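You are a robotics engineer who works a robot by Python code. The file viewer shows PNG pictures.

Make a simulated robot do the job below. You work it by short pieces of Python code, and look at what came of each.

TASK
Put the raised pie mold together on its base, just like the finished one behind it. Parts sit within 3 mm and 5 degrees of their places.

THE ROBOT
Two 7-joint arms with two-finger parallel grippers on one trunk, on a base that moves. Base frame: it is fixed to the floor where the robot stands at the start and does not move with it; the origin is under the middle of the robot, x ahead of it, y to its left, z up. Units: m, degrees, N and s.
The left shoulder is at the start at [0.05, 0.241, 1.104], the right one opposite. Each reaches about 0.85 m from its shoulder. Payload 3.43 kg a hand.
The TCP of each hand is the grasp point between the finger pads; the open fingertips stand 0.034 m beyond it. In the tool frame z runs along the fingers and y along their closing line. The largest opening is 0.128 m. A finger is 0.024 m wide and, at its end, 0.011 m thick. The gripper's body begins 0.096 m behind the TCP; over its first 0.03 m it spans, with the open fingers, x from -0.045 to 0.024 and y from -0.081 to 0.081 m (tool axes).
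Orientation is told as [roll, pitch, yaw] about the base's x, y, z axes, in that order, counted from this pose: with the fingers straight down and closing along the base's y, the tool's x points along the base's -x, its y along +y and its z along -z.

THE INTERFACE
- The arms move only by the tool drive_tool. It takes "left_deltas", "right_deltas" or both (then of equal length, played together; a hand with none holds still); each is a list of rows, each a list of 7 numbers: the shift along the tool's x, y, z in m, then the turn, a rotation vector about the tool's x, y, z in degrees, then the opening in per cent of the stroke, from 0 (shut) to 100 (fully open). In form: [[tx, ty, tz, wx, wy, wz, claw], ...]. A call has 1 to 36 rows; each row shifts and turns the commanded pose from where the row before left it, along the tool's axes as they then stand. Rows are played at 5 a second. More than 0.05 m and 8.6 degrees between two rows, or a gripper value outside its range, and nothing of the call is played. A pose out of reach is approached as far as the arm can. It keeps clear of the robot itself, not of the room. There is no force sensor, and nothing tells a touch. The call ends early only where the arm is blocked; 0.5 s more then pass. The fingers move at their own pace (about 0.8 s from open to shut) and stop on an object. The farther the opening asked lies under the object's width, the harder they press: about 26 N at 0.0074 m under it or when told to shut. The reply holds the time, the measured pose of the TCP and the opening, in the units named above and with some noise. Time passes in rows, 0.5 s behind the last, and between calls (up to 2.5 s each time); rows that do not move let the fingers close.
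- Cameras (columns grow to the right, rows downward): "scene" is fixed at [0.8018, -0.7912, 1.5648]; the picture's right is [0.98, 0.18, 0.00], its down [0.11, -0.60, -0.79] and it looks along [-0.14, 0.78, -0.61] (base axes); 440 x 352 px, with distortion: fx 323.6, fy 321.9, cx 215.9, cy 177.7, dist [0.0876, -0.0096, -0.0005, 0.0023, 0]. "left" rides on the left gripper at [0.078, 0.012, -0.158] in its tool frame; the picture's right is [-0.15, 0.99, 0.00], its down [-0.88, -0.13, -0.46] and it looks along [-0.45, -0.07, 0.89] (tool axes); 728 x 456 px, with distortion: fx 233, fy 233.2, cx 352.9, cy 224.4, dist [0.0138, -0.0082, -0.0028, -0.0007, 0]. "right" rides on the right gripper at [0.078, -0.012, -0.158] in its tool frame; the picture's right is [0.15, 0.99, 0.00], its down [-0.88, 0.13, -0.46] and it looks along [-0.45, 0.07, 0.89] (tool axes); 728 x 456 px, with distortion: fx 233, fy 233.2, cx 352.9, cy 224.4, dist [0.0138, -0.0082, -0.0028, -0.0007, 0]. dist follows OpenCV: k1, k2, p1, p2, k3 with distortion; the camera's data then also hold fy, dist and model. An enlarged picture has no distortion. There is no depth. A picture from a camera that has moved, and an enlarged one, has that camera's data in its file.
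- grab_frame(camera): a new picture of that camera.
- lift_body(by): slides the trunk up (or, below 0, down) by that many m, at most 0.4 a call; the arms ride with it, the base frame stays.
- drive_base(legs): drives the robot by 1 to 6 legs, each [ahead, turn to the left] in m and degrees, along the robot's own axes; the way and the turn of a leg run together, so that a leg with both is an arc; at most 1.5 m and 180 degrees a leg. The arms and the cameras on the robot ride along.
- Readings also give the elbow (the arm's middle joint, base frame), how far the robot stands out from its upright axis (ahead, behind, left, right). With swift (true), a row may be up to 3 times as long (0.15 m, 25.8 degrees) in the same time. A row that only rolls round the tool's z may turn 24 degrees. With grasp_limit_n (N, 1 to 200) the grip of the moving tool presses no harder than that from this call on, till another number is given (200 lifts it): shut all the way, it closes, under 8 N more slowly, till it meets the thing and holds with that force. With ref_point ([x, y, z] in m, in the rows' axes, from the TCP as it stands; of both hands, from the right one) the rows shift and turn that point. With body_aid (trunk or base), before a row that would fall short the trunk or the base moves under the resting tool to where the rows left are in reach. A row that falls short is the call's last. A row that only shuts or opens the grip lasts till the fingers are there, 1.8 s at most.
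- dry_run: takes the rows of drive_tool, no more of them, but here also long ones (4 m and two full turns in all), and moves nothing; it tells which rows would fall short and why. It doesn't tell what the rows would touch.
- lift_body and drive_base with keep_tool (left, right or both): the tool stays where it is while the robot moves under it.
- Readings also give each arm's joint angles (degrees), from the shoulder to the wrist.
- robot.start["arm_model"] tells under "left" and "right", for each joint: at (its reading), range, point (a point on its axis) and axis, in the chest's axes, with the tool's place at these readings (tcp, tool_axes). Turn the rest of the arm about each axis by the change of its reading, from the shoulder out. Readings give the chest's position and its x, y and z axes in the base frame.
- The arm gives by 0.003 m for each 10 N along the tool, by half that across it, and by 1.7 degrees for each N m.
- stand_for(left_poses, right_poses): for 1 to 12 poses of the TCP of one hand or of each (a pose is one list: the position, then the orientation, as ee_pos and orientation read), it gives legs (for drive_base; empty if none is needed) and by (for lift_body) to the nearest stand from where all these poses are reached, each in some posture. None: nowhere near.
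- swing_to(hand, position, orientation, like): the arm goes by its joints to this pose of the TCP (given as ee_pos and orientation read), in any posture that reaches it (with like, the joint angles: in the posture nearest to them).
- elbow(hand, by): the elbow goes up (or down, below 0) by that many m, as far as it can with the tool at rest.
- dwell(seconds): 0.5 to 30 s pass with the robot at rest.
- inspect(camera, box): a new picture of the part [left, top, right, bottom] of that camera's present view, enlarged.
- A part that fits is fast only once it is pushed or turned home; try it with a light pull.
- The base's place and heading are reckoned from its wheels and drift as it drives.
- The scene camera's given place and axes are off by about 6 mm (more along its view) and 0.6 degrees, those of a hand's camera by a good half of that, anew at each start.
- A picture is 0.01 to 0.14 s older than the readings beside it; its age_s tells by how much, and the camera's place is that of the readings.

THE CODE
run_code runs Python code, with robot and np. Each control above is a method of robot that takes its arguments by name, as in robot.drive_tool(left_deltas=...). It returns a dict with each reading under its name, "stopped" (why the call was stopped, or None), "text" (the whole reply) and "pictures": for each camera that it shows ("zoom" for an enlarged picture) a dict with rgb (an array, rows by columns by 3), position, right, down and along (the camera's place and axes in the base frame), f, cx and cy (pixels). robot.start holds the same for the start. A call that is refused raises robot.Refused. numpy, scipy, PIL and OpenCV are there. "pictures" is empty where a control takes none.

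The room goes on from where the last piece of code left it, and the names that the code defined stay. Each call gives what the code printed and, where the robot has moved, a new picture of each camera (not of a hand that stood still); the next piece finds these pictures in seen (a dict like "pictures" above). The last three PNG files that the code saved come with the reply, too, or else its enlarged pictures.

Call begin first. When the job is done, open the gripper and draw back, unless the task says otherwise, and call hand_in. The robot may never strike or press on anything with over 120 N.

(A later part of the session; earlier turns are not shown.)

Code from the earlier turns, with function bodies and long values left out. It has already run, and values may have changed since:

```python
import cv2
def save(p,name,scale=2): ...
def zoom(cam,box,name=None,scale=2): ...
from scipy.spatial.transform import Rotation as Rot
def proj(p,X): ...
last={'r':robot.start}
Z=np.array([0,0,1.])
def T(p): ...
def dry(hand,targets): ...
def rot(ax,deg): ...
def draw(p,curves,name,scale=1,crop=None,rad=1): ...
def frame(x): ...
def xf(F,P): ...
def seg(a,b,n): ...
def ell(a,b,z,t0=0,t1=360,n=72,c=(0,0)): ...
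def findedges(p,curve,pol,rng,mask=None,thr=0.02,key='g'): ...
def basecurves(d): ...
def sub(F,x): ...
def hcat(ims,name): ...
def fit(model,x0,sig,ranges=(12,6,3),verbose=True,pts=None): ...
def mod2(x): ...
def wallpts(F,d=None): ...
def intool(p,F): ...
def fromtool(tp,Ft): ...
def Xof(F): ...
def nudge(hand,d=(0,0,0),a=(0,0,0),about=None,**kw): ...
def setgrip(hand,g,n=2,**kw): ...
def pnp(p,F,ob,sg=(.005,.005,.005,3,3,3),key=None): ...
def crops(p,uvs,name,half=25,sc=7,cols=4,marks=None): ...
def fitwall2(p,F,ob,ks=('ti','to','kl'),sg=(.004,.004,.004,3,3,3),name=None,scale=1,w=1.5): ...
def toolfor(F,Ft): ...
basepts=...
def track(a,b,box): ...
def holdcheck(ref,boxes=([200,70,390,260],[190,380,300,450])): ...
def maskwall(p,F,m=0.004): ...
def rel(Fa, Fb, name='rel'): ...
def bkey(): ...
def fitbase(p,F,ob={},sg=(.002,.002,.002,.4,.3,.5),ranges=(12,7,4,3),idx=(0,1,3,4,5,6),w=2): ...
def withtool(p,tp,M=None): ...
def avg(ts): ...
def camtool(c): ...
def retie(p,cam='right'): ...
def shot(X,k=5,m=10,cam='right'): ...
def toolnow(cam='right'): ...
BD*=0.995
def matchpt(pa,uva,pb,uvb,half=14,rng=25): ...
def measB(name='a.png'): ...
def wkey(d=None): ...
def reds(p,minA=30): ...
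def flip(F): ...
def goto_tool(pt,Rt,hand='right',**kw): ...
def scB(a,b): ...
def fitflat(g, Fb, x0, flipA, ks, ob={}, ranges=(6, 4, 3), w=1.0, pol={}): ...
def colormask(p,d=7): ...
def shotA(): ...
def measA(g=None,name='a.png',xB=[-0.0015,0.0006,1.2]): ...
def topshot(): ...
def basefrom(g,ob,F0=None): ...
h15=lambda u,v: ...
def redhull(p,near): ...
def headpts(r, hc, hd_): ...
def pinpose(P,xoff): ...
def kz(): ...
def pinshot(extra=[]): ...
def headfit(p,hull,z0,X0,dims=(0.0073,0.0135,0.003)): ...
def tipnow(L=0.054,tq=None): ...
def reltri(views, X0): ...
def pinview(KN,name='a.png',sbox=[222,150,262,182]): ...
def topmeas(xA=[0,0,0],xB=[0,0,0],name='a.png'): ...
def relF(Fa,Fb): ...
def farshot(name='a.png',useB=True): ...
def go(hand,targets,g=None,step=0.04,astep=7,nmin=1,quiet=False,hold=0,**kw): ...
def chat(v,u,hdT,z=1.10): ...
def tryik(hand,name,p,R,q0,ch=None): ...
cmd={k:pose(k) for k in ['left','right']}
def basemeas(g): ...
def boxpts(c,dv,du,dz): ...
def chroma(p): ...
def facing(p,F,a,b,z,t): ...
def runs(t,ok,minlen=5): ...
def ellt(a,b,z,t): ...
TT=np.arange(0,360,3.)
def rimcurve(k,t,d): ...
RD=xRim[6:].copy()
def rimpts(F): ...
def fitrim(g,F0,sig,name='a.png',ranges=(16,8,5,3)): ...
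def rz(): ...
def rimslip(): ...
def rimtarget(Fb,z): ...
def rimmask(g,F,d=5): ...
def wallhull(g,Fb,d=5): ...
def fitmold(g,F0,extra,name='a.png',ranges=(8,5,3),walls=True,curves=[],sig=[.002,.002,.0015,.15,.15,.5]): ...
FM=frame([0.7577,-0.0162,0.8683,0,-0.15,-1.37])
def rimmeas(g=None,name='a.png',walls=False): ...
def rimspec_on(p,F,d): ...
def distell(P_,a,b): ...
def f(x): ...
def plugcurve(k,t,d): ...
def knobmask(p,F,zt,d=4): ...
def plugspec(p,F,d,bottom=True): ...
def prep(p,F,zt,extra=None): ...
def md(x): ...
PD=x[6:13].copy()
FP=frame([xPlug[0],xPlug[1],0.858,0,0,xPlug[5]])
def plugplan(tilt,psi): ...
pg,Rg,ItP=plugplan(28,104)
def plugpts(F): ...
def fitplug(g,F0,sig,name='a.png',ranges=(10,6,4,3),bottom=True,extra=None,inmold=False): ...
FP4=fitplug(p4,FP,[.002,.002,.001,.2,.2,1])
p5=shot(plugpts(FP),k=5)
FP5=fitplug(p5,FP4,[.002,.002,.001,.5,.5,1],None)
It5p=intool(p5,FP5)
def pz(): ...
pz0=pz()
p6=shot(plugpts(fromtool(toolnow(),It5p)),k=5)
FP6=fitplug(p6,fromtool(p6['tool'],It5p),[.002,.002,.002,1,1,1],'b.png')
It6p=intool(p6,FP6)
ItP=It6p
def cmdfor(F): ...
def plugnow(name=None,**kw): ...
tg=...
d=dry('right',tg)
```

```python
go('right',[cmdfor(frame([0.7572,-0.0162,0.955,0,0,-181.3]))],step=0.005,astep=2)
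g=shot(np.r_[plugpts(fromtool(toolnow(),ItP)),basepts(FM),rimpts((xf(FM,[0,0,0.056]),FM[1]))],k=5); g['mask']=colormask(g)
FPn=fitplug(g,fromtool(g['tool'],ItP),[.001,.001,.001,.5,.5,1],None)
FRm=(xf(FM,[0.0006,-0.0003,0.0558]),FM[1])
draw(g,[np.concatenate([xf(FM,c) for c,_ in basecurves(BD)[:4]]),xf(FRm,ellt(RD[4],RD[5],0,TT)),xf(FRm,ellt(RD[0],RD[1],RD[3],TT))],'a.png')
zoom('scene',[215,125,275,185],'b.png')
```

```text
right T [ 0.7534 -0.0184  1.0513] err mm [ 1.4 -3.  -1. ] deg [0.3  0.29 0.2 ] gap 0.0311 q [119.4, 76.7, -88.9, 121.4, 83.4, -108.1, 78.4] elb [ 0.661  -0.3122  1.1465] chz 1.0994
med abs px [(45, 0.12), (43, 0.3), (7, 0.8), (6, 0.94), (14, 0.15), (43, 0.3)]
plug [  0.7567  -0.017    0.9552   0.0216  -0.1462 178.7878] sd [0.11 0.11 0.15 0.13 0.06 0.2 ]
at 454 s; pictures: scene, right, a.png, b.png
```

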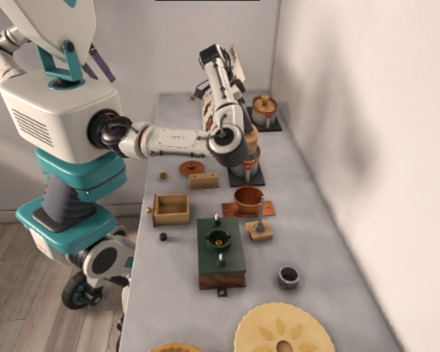

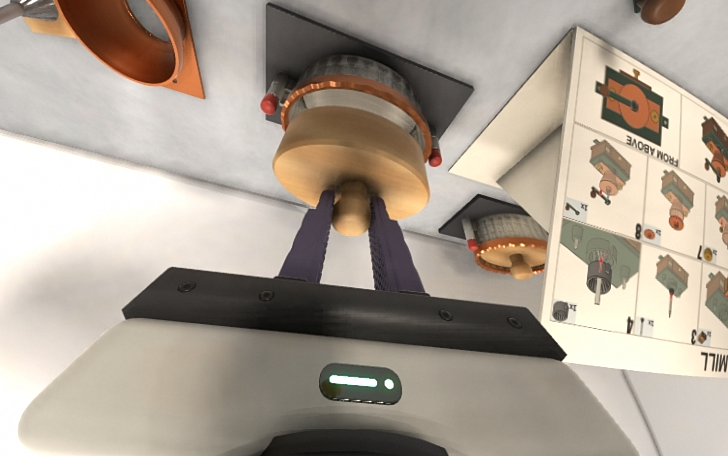

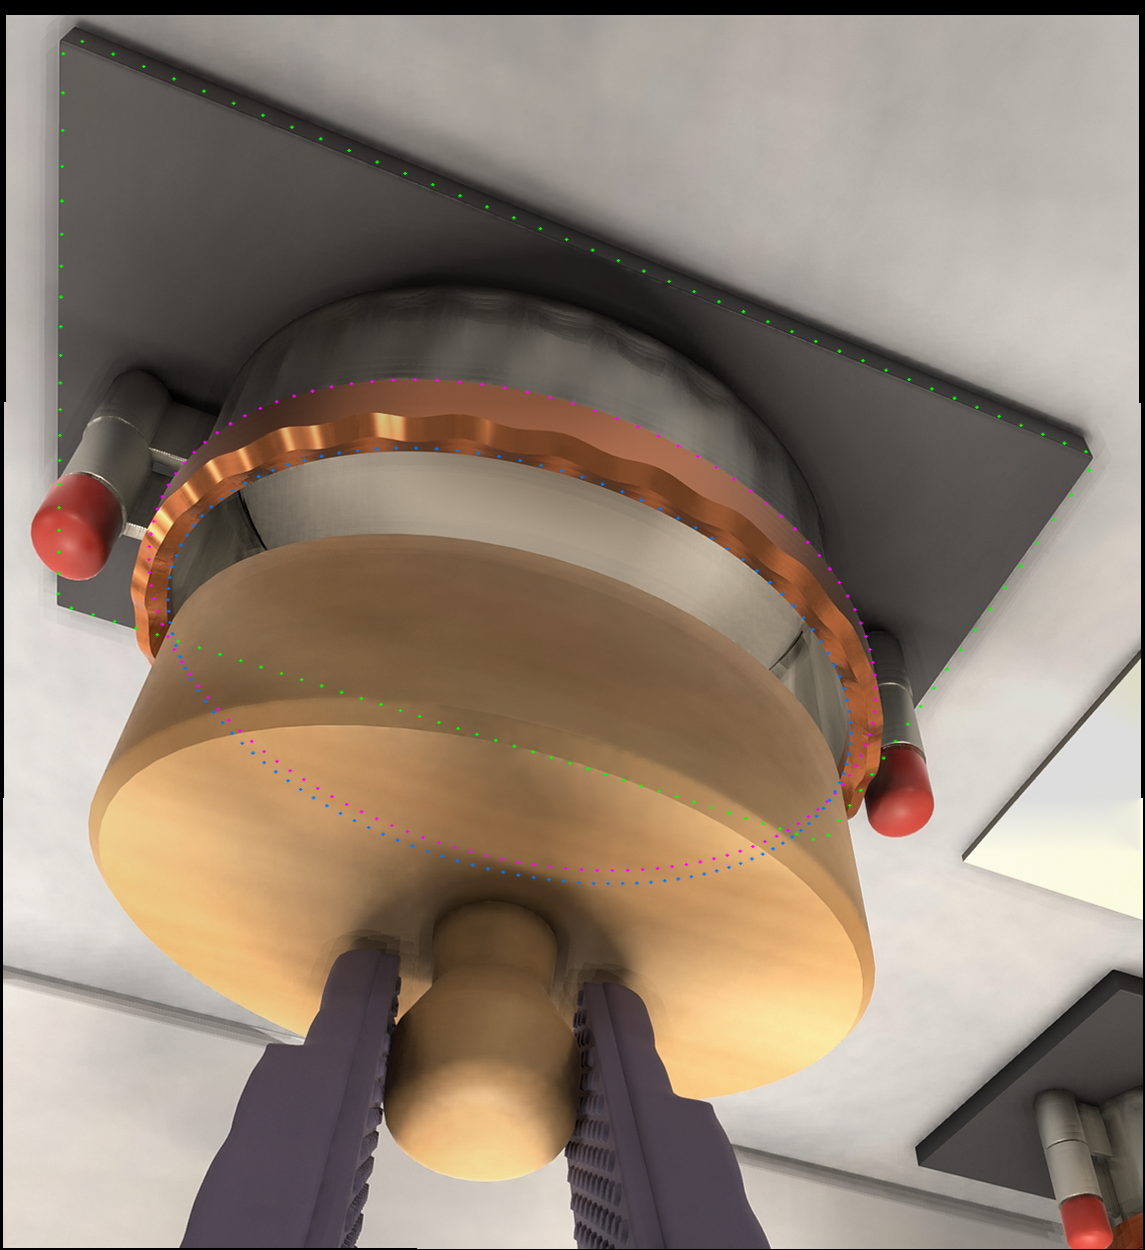

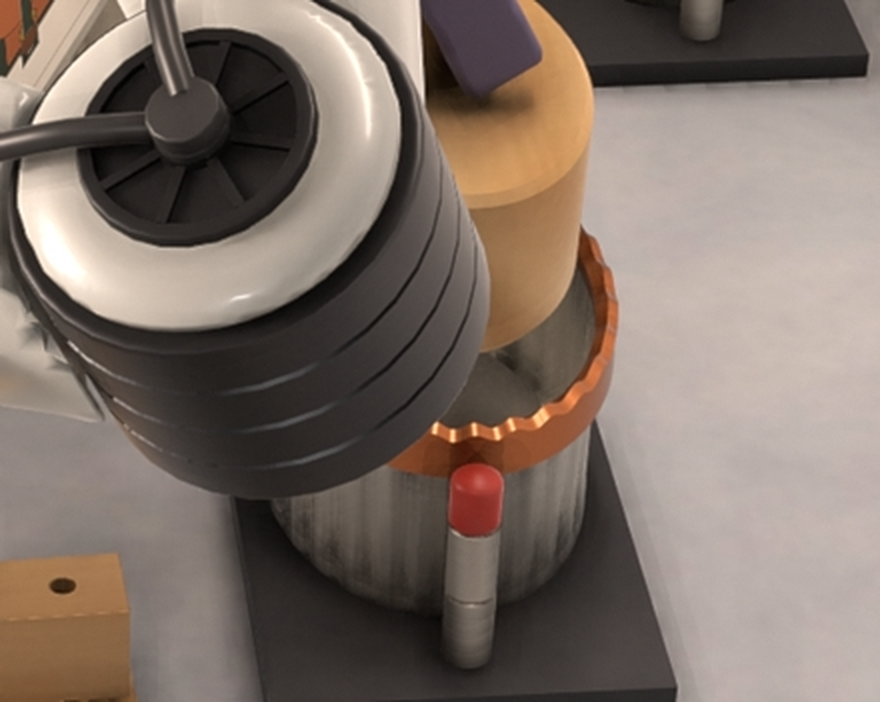

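```python
def plughull(g,F,d=4):
    m=np.zeros(g['rgb'].shape[:2],np.uint8)
    P_=np.r_[ell(0.0712,0.0441,0.053),ell(0.070,0.043,0.002),ell(0.0685,0.0415,0.0555)]
    cv2.fillConvexPoly(m,cv2.convexHull(proj(g,xf(F,P_)).astype(np.float32)).astype(np.int32),1)
    return cv2.dilate(m,np.ones((2*d+1,2*d+1)))
def moldhull(g,Fb,d=4):
    m=wallhull(g,Fb,d); m2=np.zeros_like(m)
    P_=np.r_[ell(RD[4],RD[5],0.055),ell(RD[4],RD[5],0.0715)]
    cv2.fillConvexPoly(m2,cv2.convexHull(proj(g,xf(Fb,P_)).astype(np.float32)).astype(np.int32),1)
    return m|cv2.dilate(m2,np.ones((2*d+1,2*d+1)))
Lh,Wh=BD[:2]; THK=0.010
def fitside(g,FPn,name='a.png',F0=None):
    F0=F0 or FM
    gb=dict(g); gb.pop('g',None); gb['mask']=colormask(g)*(1-plughull(g,FPn))*(1-moldhull(g,F0))
    gc=chroma(g); gc['mask']=colormask(g)
    bc=[seg([Wh,-Lh*.98,0],[Wh,Lh*.98,0],90),seg([Wh*.97,Lh,0],[-Wh*.97,Lh,0],50),seg([-Wh,Lh*.98,-THK],[-Wh,-Lh*.98,-THK],60),seg([-Wh*.97,-Lh,0],[Wh*.97,-Lh,0],50)]
    ro=ellt(RD[4],RD[5],0.0558,np.arange(130,231,3.))+[0.0006,-0.0003,0]
    md=lambda x:[(gb,xf(sub(F0,x),c),-1) for c in bc]+[(gc,xf(sub(F0,x),ro),1)]
    x,sd=fit(md,np.zeros(6),[.002,.002,.0015,.15,.15,.5],(8,5,3)); F=sub(F0,x)
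    print('mold',Xof(F),'sd',(sd*[1e3,1e3,1e3,1,1,1]).round(2))
    if name: draw(g,[c[findedges(p,c,pol,3,p['mask'])[2]] for p,c,pol in md(x) if findedges(p,c,pol,3,p['mask'])[2].any()]+[xf(FPn,plugcurve('t',TT,PD))],name)
    p_,R_=relF(FPn,F); e=Rot.from_matrix(R_@rot(Z,180)).as_euler('xyz',degrees=True); print('PLUG in base',(p_*1000).round(2),e.round(2))
    return F,p_,e
Fb,p_,e=fitside(g,FPn,'b.png')
nudge('right',(-p_[0]+0.0002,-p_[1]-0.0002,-(p_[2]-0.074)),(0,0,-e[2]),step=0.003)
def plugmeas(name='a.png',bottom=True):
    g=shot(np.r_[plugpts(fromtool(toolnow(),ItP)),basepts(FM),rimpts((xf(FM,[0,0,0.056]),FM[1]))],k=5)
    ex=rimmask(g,(xf(FM,[0.0006,-0.0003,0.0558]),FM[1]),3)
    Fp0=fromtool(g['tool'],ItP)
    FPn=fitplug(g,Fp0,[.001,.001,.001,.5,.5,1],None,bottom=bottom,ranges=(6,4,3),extra=None if bottom else ex)
    It=intool(g,FPn); print('in hand shift mm',((It[0]-ItP[0])*1000).round(2),'deg',Rot.from_matrix(ItP[1].T@It[1]).as_rotvec(degrees=True).round(2))
    Fb,p_,e=fitside(g,FPn,name)
    p2_,R2=relF(Fp0,Fb); print('PLUG (by grip) in base',(p2_*1000).round(2),Rot.from_matrix(R2@rot(Z,180)).as_euler('xyz',degrees=True).round(2))
    return g,FPn,Fb,p_,e
g,FPn,Fb,p_,e=plugmeas()
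```

```text
med abs px [(7, 1.81), (28, 0.1), (60, 0.5), (36, 0.06), (34, 0.24)]
mold [ 0.7573 -0.0167  0.8679 -0.2711  0.0881 -1.1975] sd [0.06 0.06 0.13 0.08 0.06 0.05]
PLUG in base [-0.78 -0.8  87.35] [ 0.25  0.06 -0.01]
right T [ 0.7525 -0.0156  1.0391] err mm [-0.5 -0.8  0.2] deg [0.3  0.29 0.19] gap 0.0311 q [117.9, 77.4, -89.5, 122.4, 82.1, -106.5, 79.0] elb [ 0.6596 -0.3109  1.1414] chz 1.0994
med abs px [(45, 0.14), (43, 0.31), (7, 0.62), (6, 0.88), (14, 0.19), (43, 0.19)]
plug [  0.7568  -0.015    0.9428   0.0477  -0.1393 178.8678] sd [0.1  0.1  0.15 0.12 0.06 0.19]
in hand shift mm [-0.18 -0.09 -0.01] deg [0.04 0.19 0.01]
med abs px [(6, 0.09), (29, 0.4), (60, 0.44), (34, 0.3), (34, 0.19)]
mold [ 0.7568 -0.0161  0.8679 -0.2079 -0.016  -0.9428] sd [0.07 0.06 0.14 0.08 0.05 0.06]
PLUG in base [ 0.05  0.82 74.9 ] [ 0.16  0.16 -0.19]
PLUG (by grip) in base [-0.12  0.87 74.81] [ 0.2   0.35 -0.2 ]
at 455 s; pictures: scene, right, b.png, a.png
```

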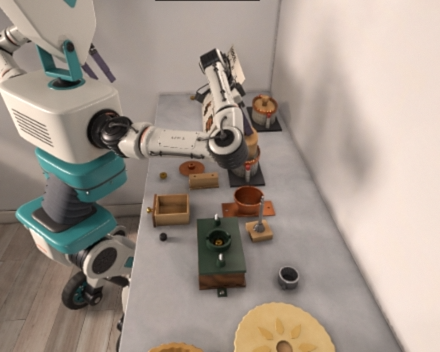

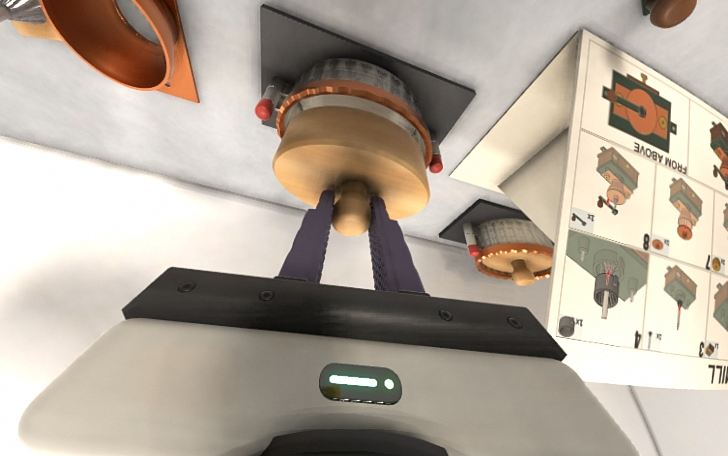

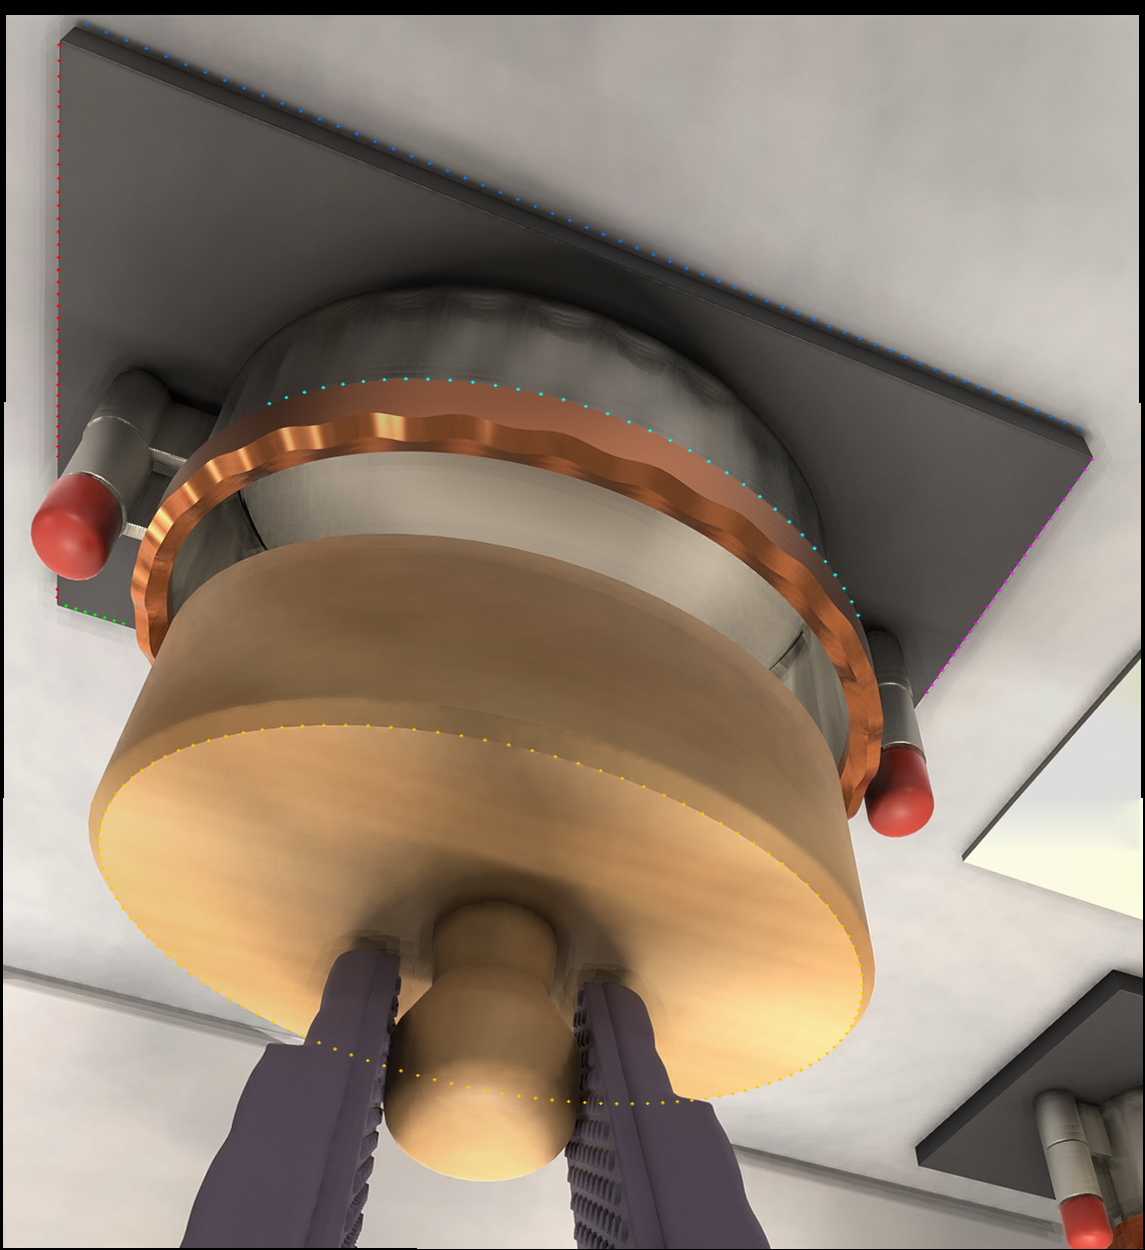

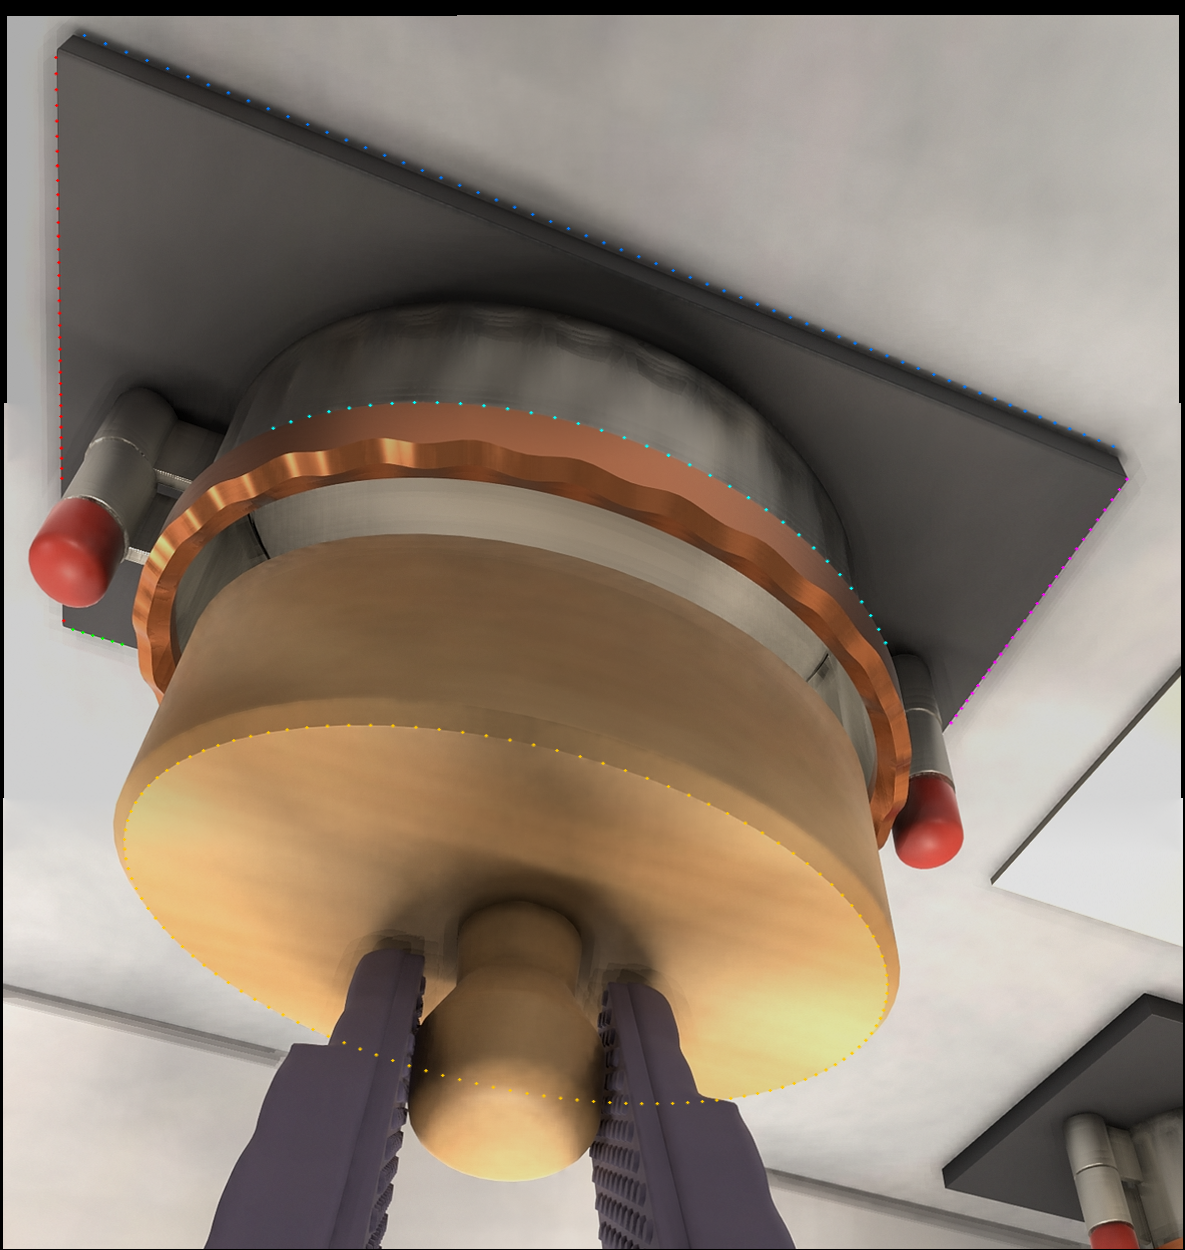

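```python
def fitside(g,FPn,name='a.png',F0=None):
    F0=F0 or FM
    gb=dict(g); gb.pop('g',None); gb['mask']=colormask(g)*(1-plughull(g,FPn))*(1-moldhull(g,F0))
    gc=chroma(g); gc['mask']=colormask(g)
    bc=[(seg([Wh,-Lh*.98,0],[Wh,Lh*.98,0],90),-1),(seg([Wh*.97,Lh,0],[-Wh*.97,Lh,0],50),-1),(seg([-Wh,Lh*.98,0],[-Wh,-Lh*.98,0],60),1),(seg([-Wh*.97,-Lh,0],[Wh*.97,-Lh,0],50),-1)]
    ro=ellt(RD[4],RD[5],0.0558,np.arange(130,231,3.))+[0.0006,-0.0003,0]
    md=lambda x:[(gb,xf(sub(F0,x),c),pol) for c,pol in bc]+[(gc,xf(sub(F0,x),ro),1)]
    x,sd=fit(md,np.zeros(6),[.002,.002,.0015,.15,.15,.5],(8,5,3)); F=sub(F0,x)
    print('mold',Xof(F),'sd',(sd*[1e3,1e3,1e3,1,1,1]).round(2))
    if name: draw(g,[c[findedges(p,c,pol,3,p['mask'])[2]] for p,c,pol in md(x) if findedges(p,c,pol,3,p['mask'])[2].any()]+[xf(FPn,plugcurve('t',TT,PD))],name)
    p_,R_=relF(FPn,F); e=Rot.from_matrix(R_@rot(Z,180)).as_euler('xyz',degrees=True); print('PLUG in base',(p_*1000).round(2),e.round(2))
    return F,p_,e
Fb,p_,e=fitside(g,FPn,None)
nudge('right',(-p_[0]*0.7,-p_[1]*0.7,-0.012),step=0.002)
nudge('right',(0,0,-0.018),step=0.003)
g,FPn,Fb,p_,e=plugmeas(bottom=False)
zoom('scene',[215,125,275,185],'b.png')
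```

```text
med abs px [(6, 1.32), (28, 0.36), (51, 0.19), (34, 0.1), (32, 3.59)]
mold [ 0.7578 -0.0164  0.8677  0.0716 -0.2116 -1.1296] sd [0.06 0.08 0.15 0.1  0.12 0.04]
PLUG in base [-0.76  1.49 75.05] [-0.12  0.35 -0.  ]
right T [ 0.7524 -0.0177  1.0271] err mm [-1.1 -1.9  0.2] deg [ 0.16  0.07 -0.1 ] gap 0.0311 q [116.5, 78.5, -90.0, 123.8, 80.9, -105.1, 79.4] elb [ 0.6563 -0.3197  1.1344] chz 1.0994
right T [ 0.7536 -0.0156  1.0092] err mm [0.  0.1 0.3] deg [ 0.16  0.07 -0.1 ] gap 0.0311 q [114.2, 79.6, -91.1, 125.2, 78.9, -102.8, 80.2] elb [ 0.6569 -0.3208  1.1322] chz 1.0994
med abs px [(38, 0.11), (35, 0.29), (6, 0.42), (6, 0.44), (14, 0.16)]
plug [  0.7585  -0.0148   0.9131   0.0618   0.0926 178.6429] sd [0.35 0.18 0.24 0.34 0.16 0.56]
in hand shift mm [-0.27 -0.09  0.16] deg [ 0.04  0.26 -0.08]
med abs px [(2, 1.07), (28, 0.28), (55, 0.21), (32, 0.08), (24, 3.7)]
mold [ 0.7585 -0.0153  0.8684  0.1109 -0.2448 -1.2884] sd [0.06 0.08 0.14 0.1  0.12 0.05]
PLUG in base [ 0.09  0.62 44.71] [-0.17  0.15 -0.07]
PLUG (by grip) in base [-0.23  0.65 44.73] [-0.13  0.41  0.01]
at 459 s; pictures: scene, right, a.png, b.png
```

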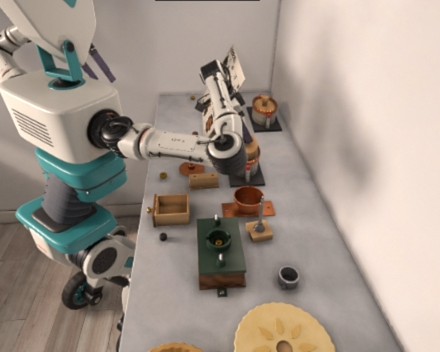

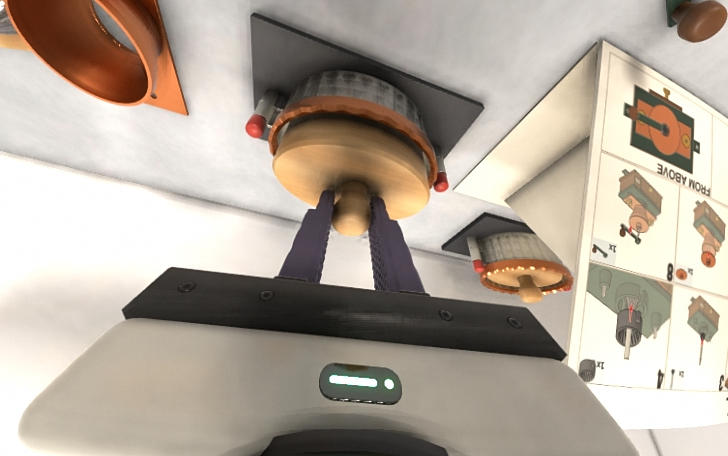

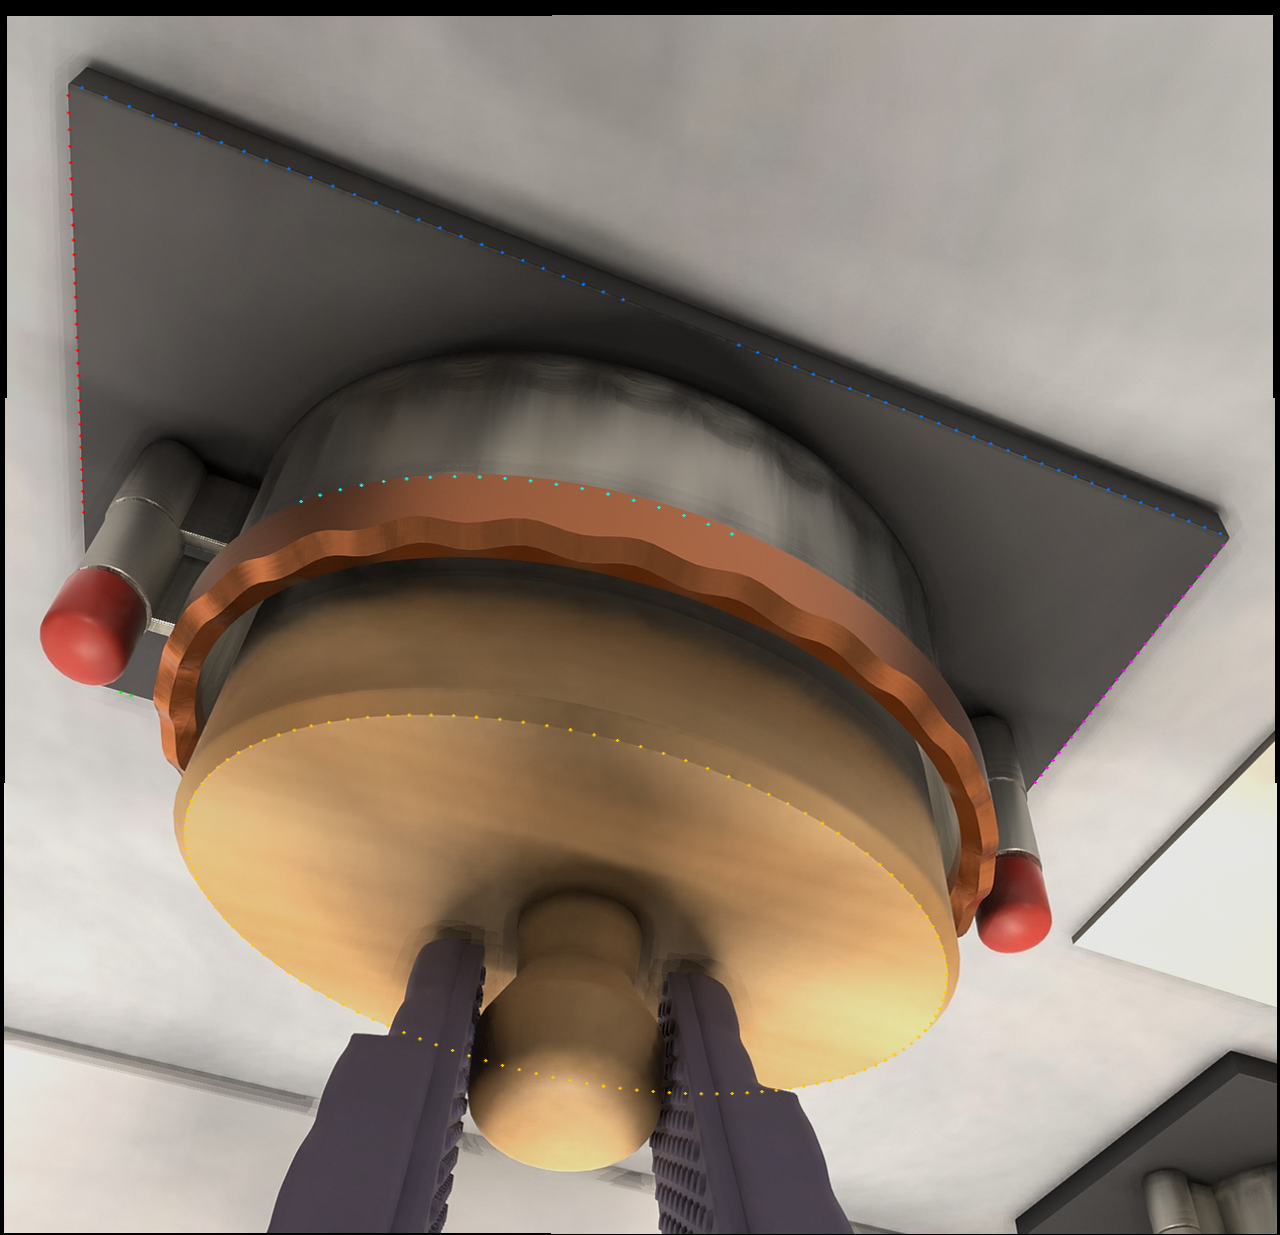

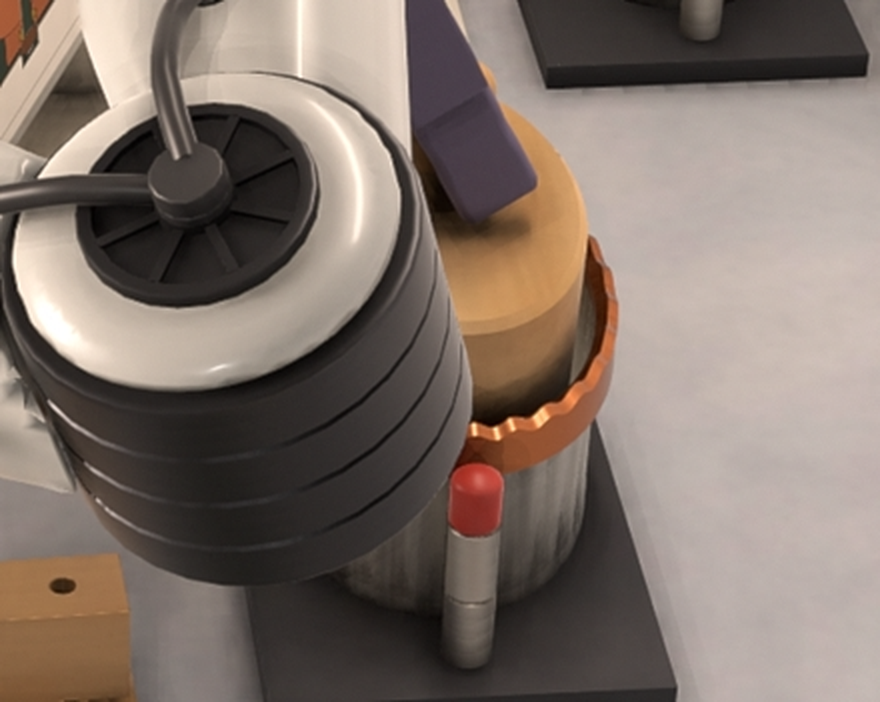

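```python
def fitside(g,FPn,name='a.png',F0=None):
    F0=F0 or FM
    gb=dict(g); gb.pop('g',None); gb['mask']=colormask(g)*(1-plughull(g,FPn))*(1-moldhull(g,F0))
    bc=[(seg([Wh,-Lh*.98,0],[Wh,Lh*.98,0],90),-1),(seg([Wh*.97,Lh,0],[-Wh*.97,Lh,0],50),-1),(seg([-Wh,Lh*.98,0],[-Wh,-Lh*.98,0],60),1),(seg([-Wh*.97,-Lh,0],[Wh*.97,-Lh,0],50),-1)]
    md=lambda x:[(gb,xf(sub(F0,x),c),pol) for c,pol in bc]
    x,sd=fit(md,np.zeros(6),[.002,.002,.001,.15,.15,.5],(8,5,3)); F=sub(F0,x)
    print('mold',Xof(F),'sd',(sd*[1e3,1e3,1e3,1,1,1]).round(2))
    if name: draw(g,[c[findedges(p,c,pol,3,p['mask'])[2]] for p,c,pol in md(x) if findedges(p,c,pol,3,p['mask'])[2].any()]+[xf(FPn,plugcurve('t',TT,PD))],name)
    p_,R_=relF(FPn,F); e=Rot.from_matrix(R_@rot(Z,180)).as_euler('xyz',degrees=True); print('PLUG in base',(p_*1000).round(2),e.round(2))
    return F,p_,e
nudge('right',(0,-0.0006,-0.037),step=0.003)
g,FPn,Fb,p_,e=plugmeas(bottom=False)
zoom('scene',[215,125,275,185],'b.png')
```

```text
right T [ 0.7526 -0.017   0.972 ] err mm [-0.9 -0.7  0.1] deg [ 0.16  0.07 -0.1 ] gap 0.0311 q [109.6, 81.5, -93.3, 127.7, 74.5, -98.0, 82.0] elb [ 0.6538 -0.3267  1.118 ] chz 1.0994
med abs px [(45, 0.08), (3, 0.71), (6, 1.8), (4, 0.62), (11, 0.22)]
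plug [  0.7576  -0.0167   0.8765   0.0643   0.4338 178.6028] sd [0.37 0.2  0.27 0.35 0.17 0.57]
in hand shift mm [-0.6  -0.12 -0.76] deg [-0.02  0.67 -0.1 ]
med abs px [(1, 1.36), (28, 0.21), (55, 0.12), (35, 0.03)]
mold [ 0.7577 -0.0172  0.868  -0.0376 -0.0973 -1.3247] sd [0.06 0.12 0.12 0.13 0.13 0.06]
PLUG in base [-0.13  0.49  8.5 ] [-0.03 -0.34 -0.07]
PLUG (by grip) in base [-0.32  0.58  7.54] [-0.04  0.33  0.02]
at 462 s; pictures: scene, right, a.png, b.png
```

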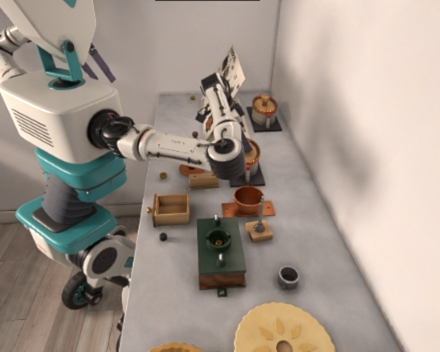

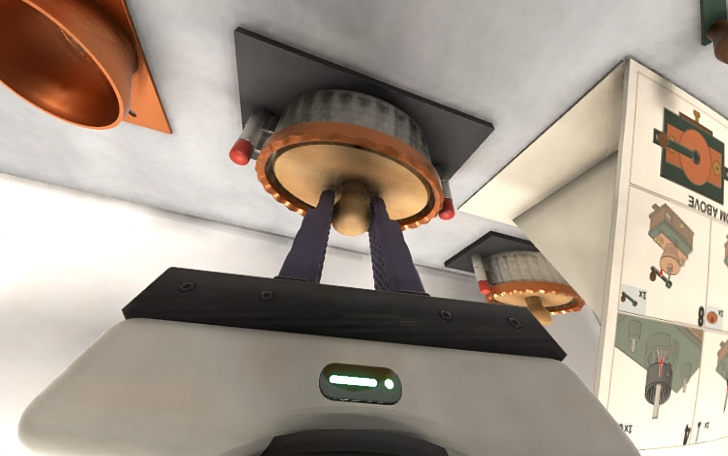

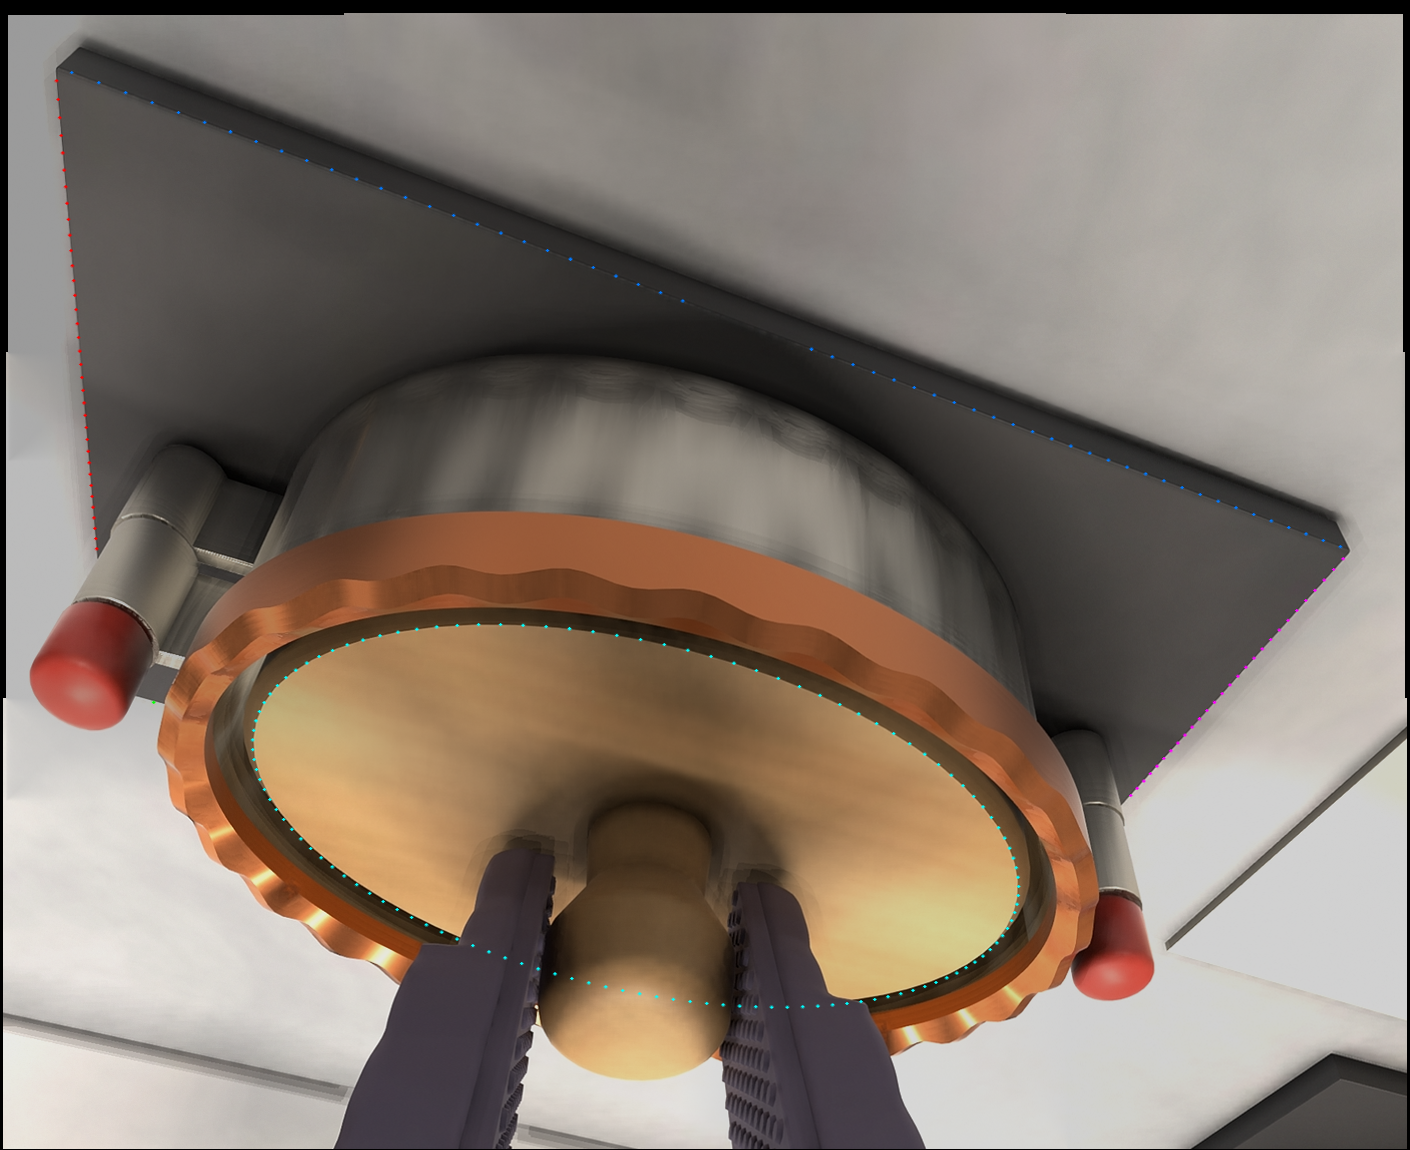

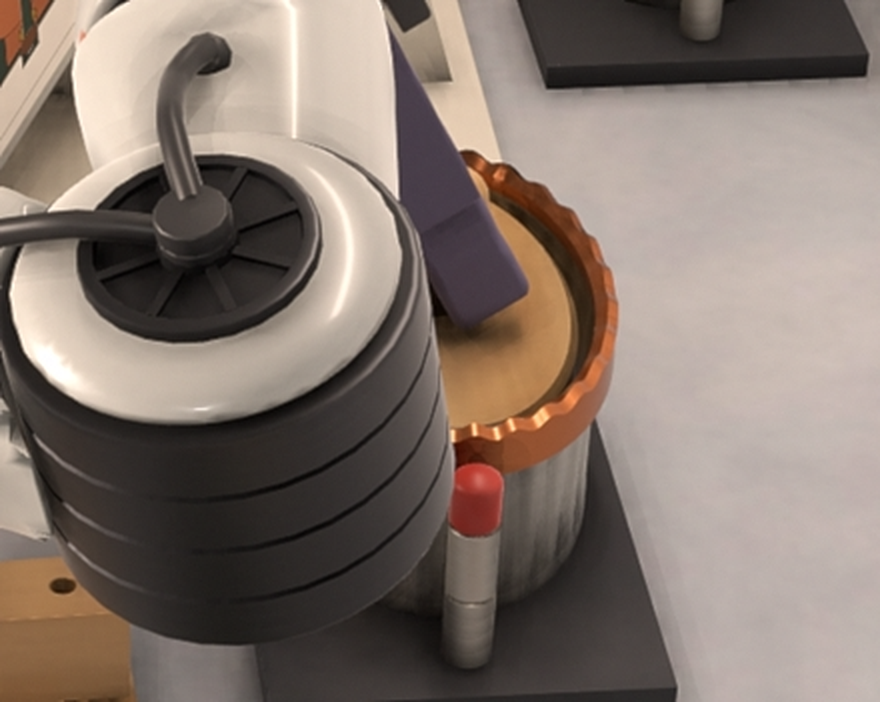

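```python
nudge('right',(0.0002,-0.0005,-0.0052),step=0.001)
g,FPn,Fb,p_,e=plugmeas(None,bottom=False)
s0=zoom('scene',[226,140,266,172])
nudge('right',(0,0,-0.0015),step=0.0008)
g,FPn,Fb,p_,e=plugmeas(bottom=False)
s1=zoom('scene',[226,140,266,172]); print(track(s0,s1,[255,100,330,240]))
hcat([cv2.resize(s['rgb'],None,fx=1.6,fy=1.6,interpolation=cv2.INTER_CUBIC) for s in (s0,s1)],'b.png')
```

```text
right T [ 0.7527 -0.0182  0.9675] err mm [-1.  -1.3  0.8] deg [ 0.26 -0.02 -0.06] gap 0.0311 q [109.1, 81.8, -93.6, 128.1, 73.8, -97.6, 82.2] elb [ 0.6498 -0.3285  1.1208] chz 1.0995
med abs px [(19, 0.16), None, (6, 1.67), (5, 0.23), (14, 0.11)]
plug [  0.7577  -0.0167   0.873   -0.0191   0.5289 178.646 ] sd [0.41 0.2  0.27 0.35 0.23 0.59]
in hand shift mm [-0.6  -0.1  -0.74] deg [-0.02  0.65 -0.06]
med abs px [(1, 1.4), (28, 0.17), (54, 0.09), (34, 0.04)]
mold [ 0.7575 -0.0163  0.8682 -0.0134 -0.0807 -1.3108] sd [0.06 0.12 0.12 0.13 0.13 0.06]
PLUG in base [ 0.25 -0.42  4.89] [ 0.03 -0.45 -0.04]
PLUG (by grip) in base [ 0.05 -0.35  3.96] [0.01 0.2  0.01]
right T [ 0.7524 -0.0183  0.9674] err mm [-1.4 -1.4  2.2] deg [ 0.17 -0.03 -0.  ] gap 0.0311 q [109.0, 81.9, -93.6, 128.2, 73.8, -97.5, 82.1] elb [ 0.6511 -0.329   1.1192] chz 1.0999
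med abs px [(15, 0.13), None, (6, 1.76), (6, 0.33), (14, 0.15)]
plug [  0.7574  -0.017    0.873    0.0575   0.5459 178.7248] sd [0.41 0.2  0.27 0.35 0.25 0.59]
in hand shift mm [-0.61 -0.11 -0.76] deg [-0.01  0.65 -0.05]
med abs px [(1, 1.65), (28, 0.27), (56, 0.12), (34, 0.06)]
mold [ 0.7575 -0.0164  0.8682 -0.0052 -0.061  -1.3213] sd [0.07 0.12 0.12 0.13 0.13 0.06]
PLUG in base [-0.04 -0.58  4.8 ] [-0.05 -0.48  0.05]
PLUG (by grip) in base [-0.24 -0.5   3.84] [-0.06  0.16  0.1 ]
(array([-0.5,  0.3]), 0.96)
at 464 s; pictures: scene, right, a.png, b.png
```

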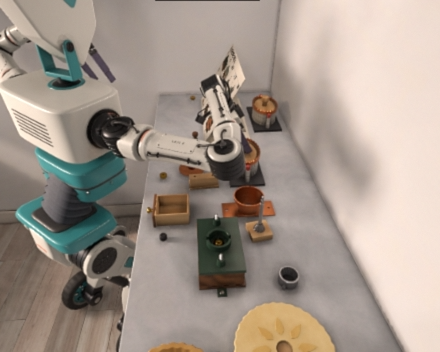

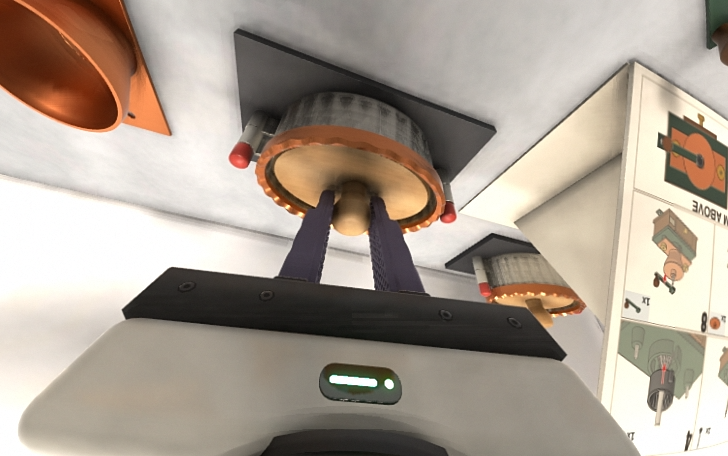

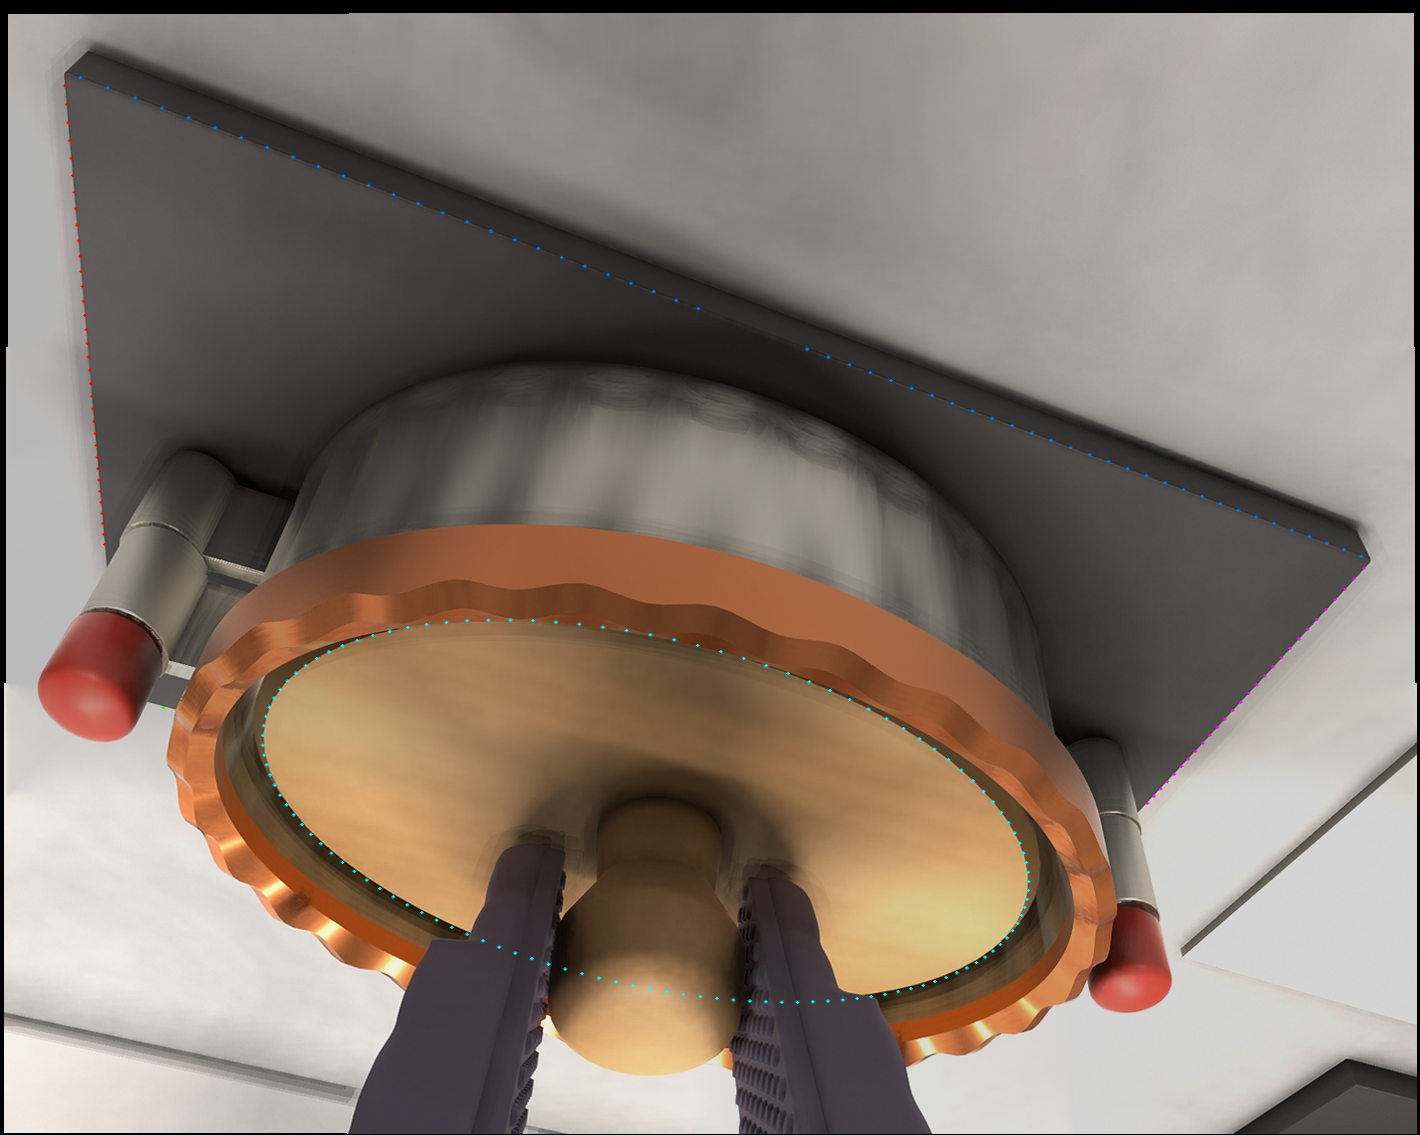

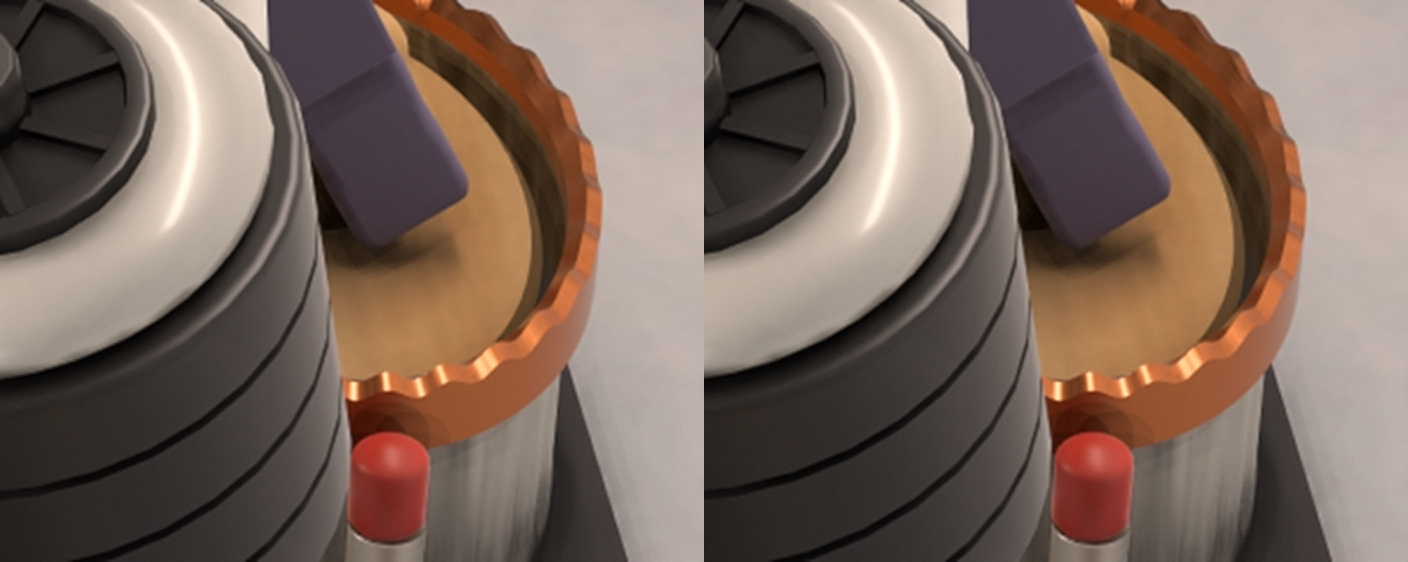

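```python
nudge('right',(0,0,0.0015),step=0.001)
setgrip('right',30,3)
setgrip('right',42,2)
p,R=cmd['right']
go('right',[(p-R[:,2]*0.06+[0,0,0.008],R)],step=0.006)
g=shot(np.r_[plugpts((xf(FM,[0,0,0.004]),FM[1])),basepts(FM),rimpts((xf(FM,[0,0,0.056]),FM[1]))],k=5); save(g,'a.png',1); gS=g
```

```text
right T [ 0.7547 -0.0187  0.9682] err mm [ 0.9 -1.8  1.5] deg [ 0.24  0.08 -0.06] gap 0.0311 q [109.1, 82.2, -93.5, 128.1, 73.9, -97.6, 81.8] elb [ 0.6556 -0.3277  1.1184] chz 1.0998
gap 0.0391 [ 0.754  -0.0189  0.9672] None
gap 0.0538 [ 0.754  -0.0189  0.9672] None
right T [ 0.7269 -0.0227  1.0266] err mm [ 0.6 -1.8 -1.3] deg [ 0.44  0.01 -0.06] gap 0.0538 q [113.7, 79.6, -86.0, 129.4, 82.3, -107.0, 83.8] elb [ 0.6558 -0.3178  1.1369] chz 1.1048
at 469 s; pictures: scene, right, a.png
```

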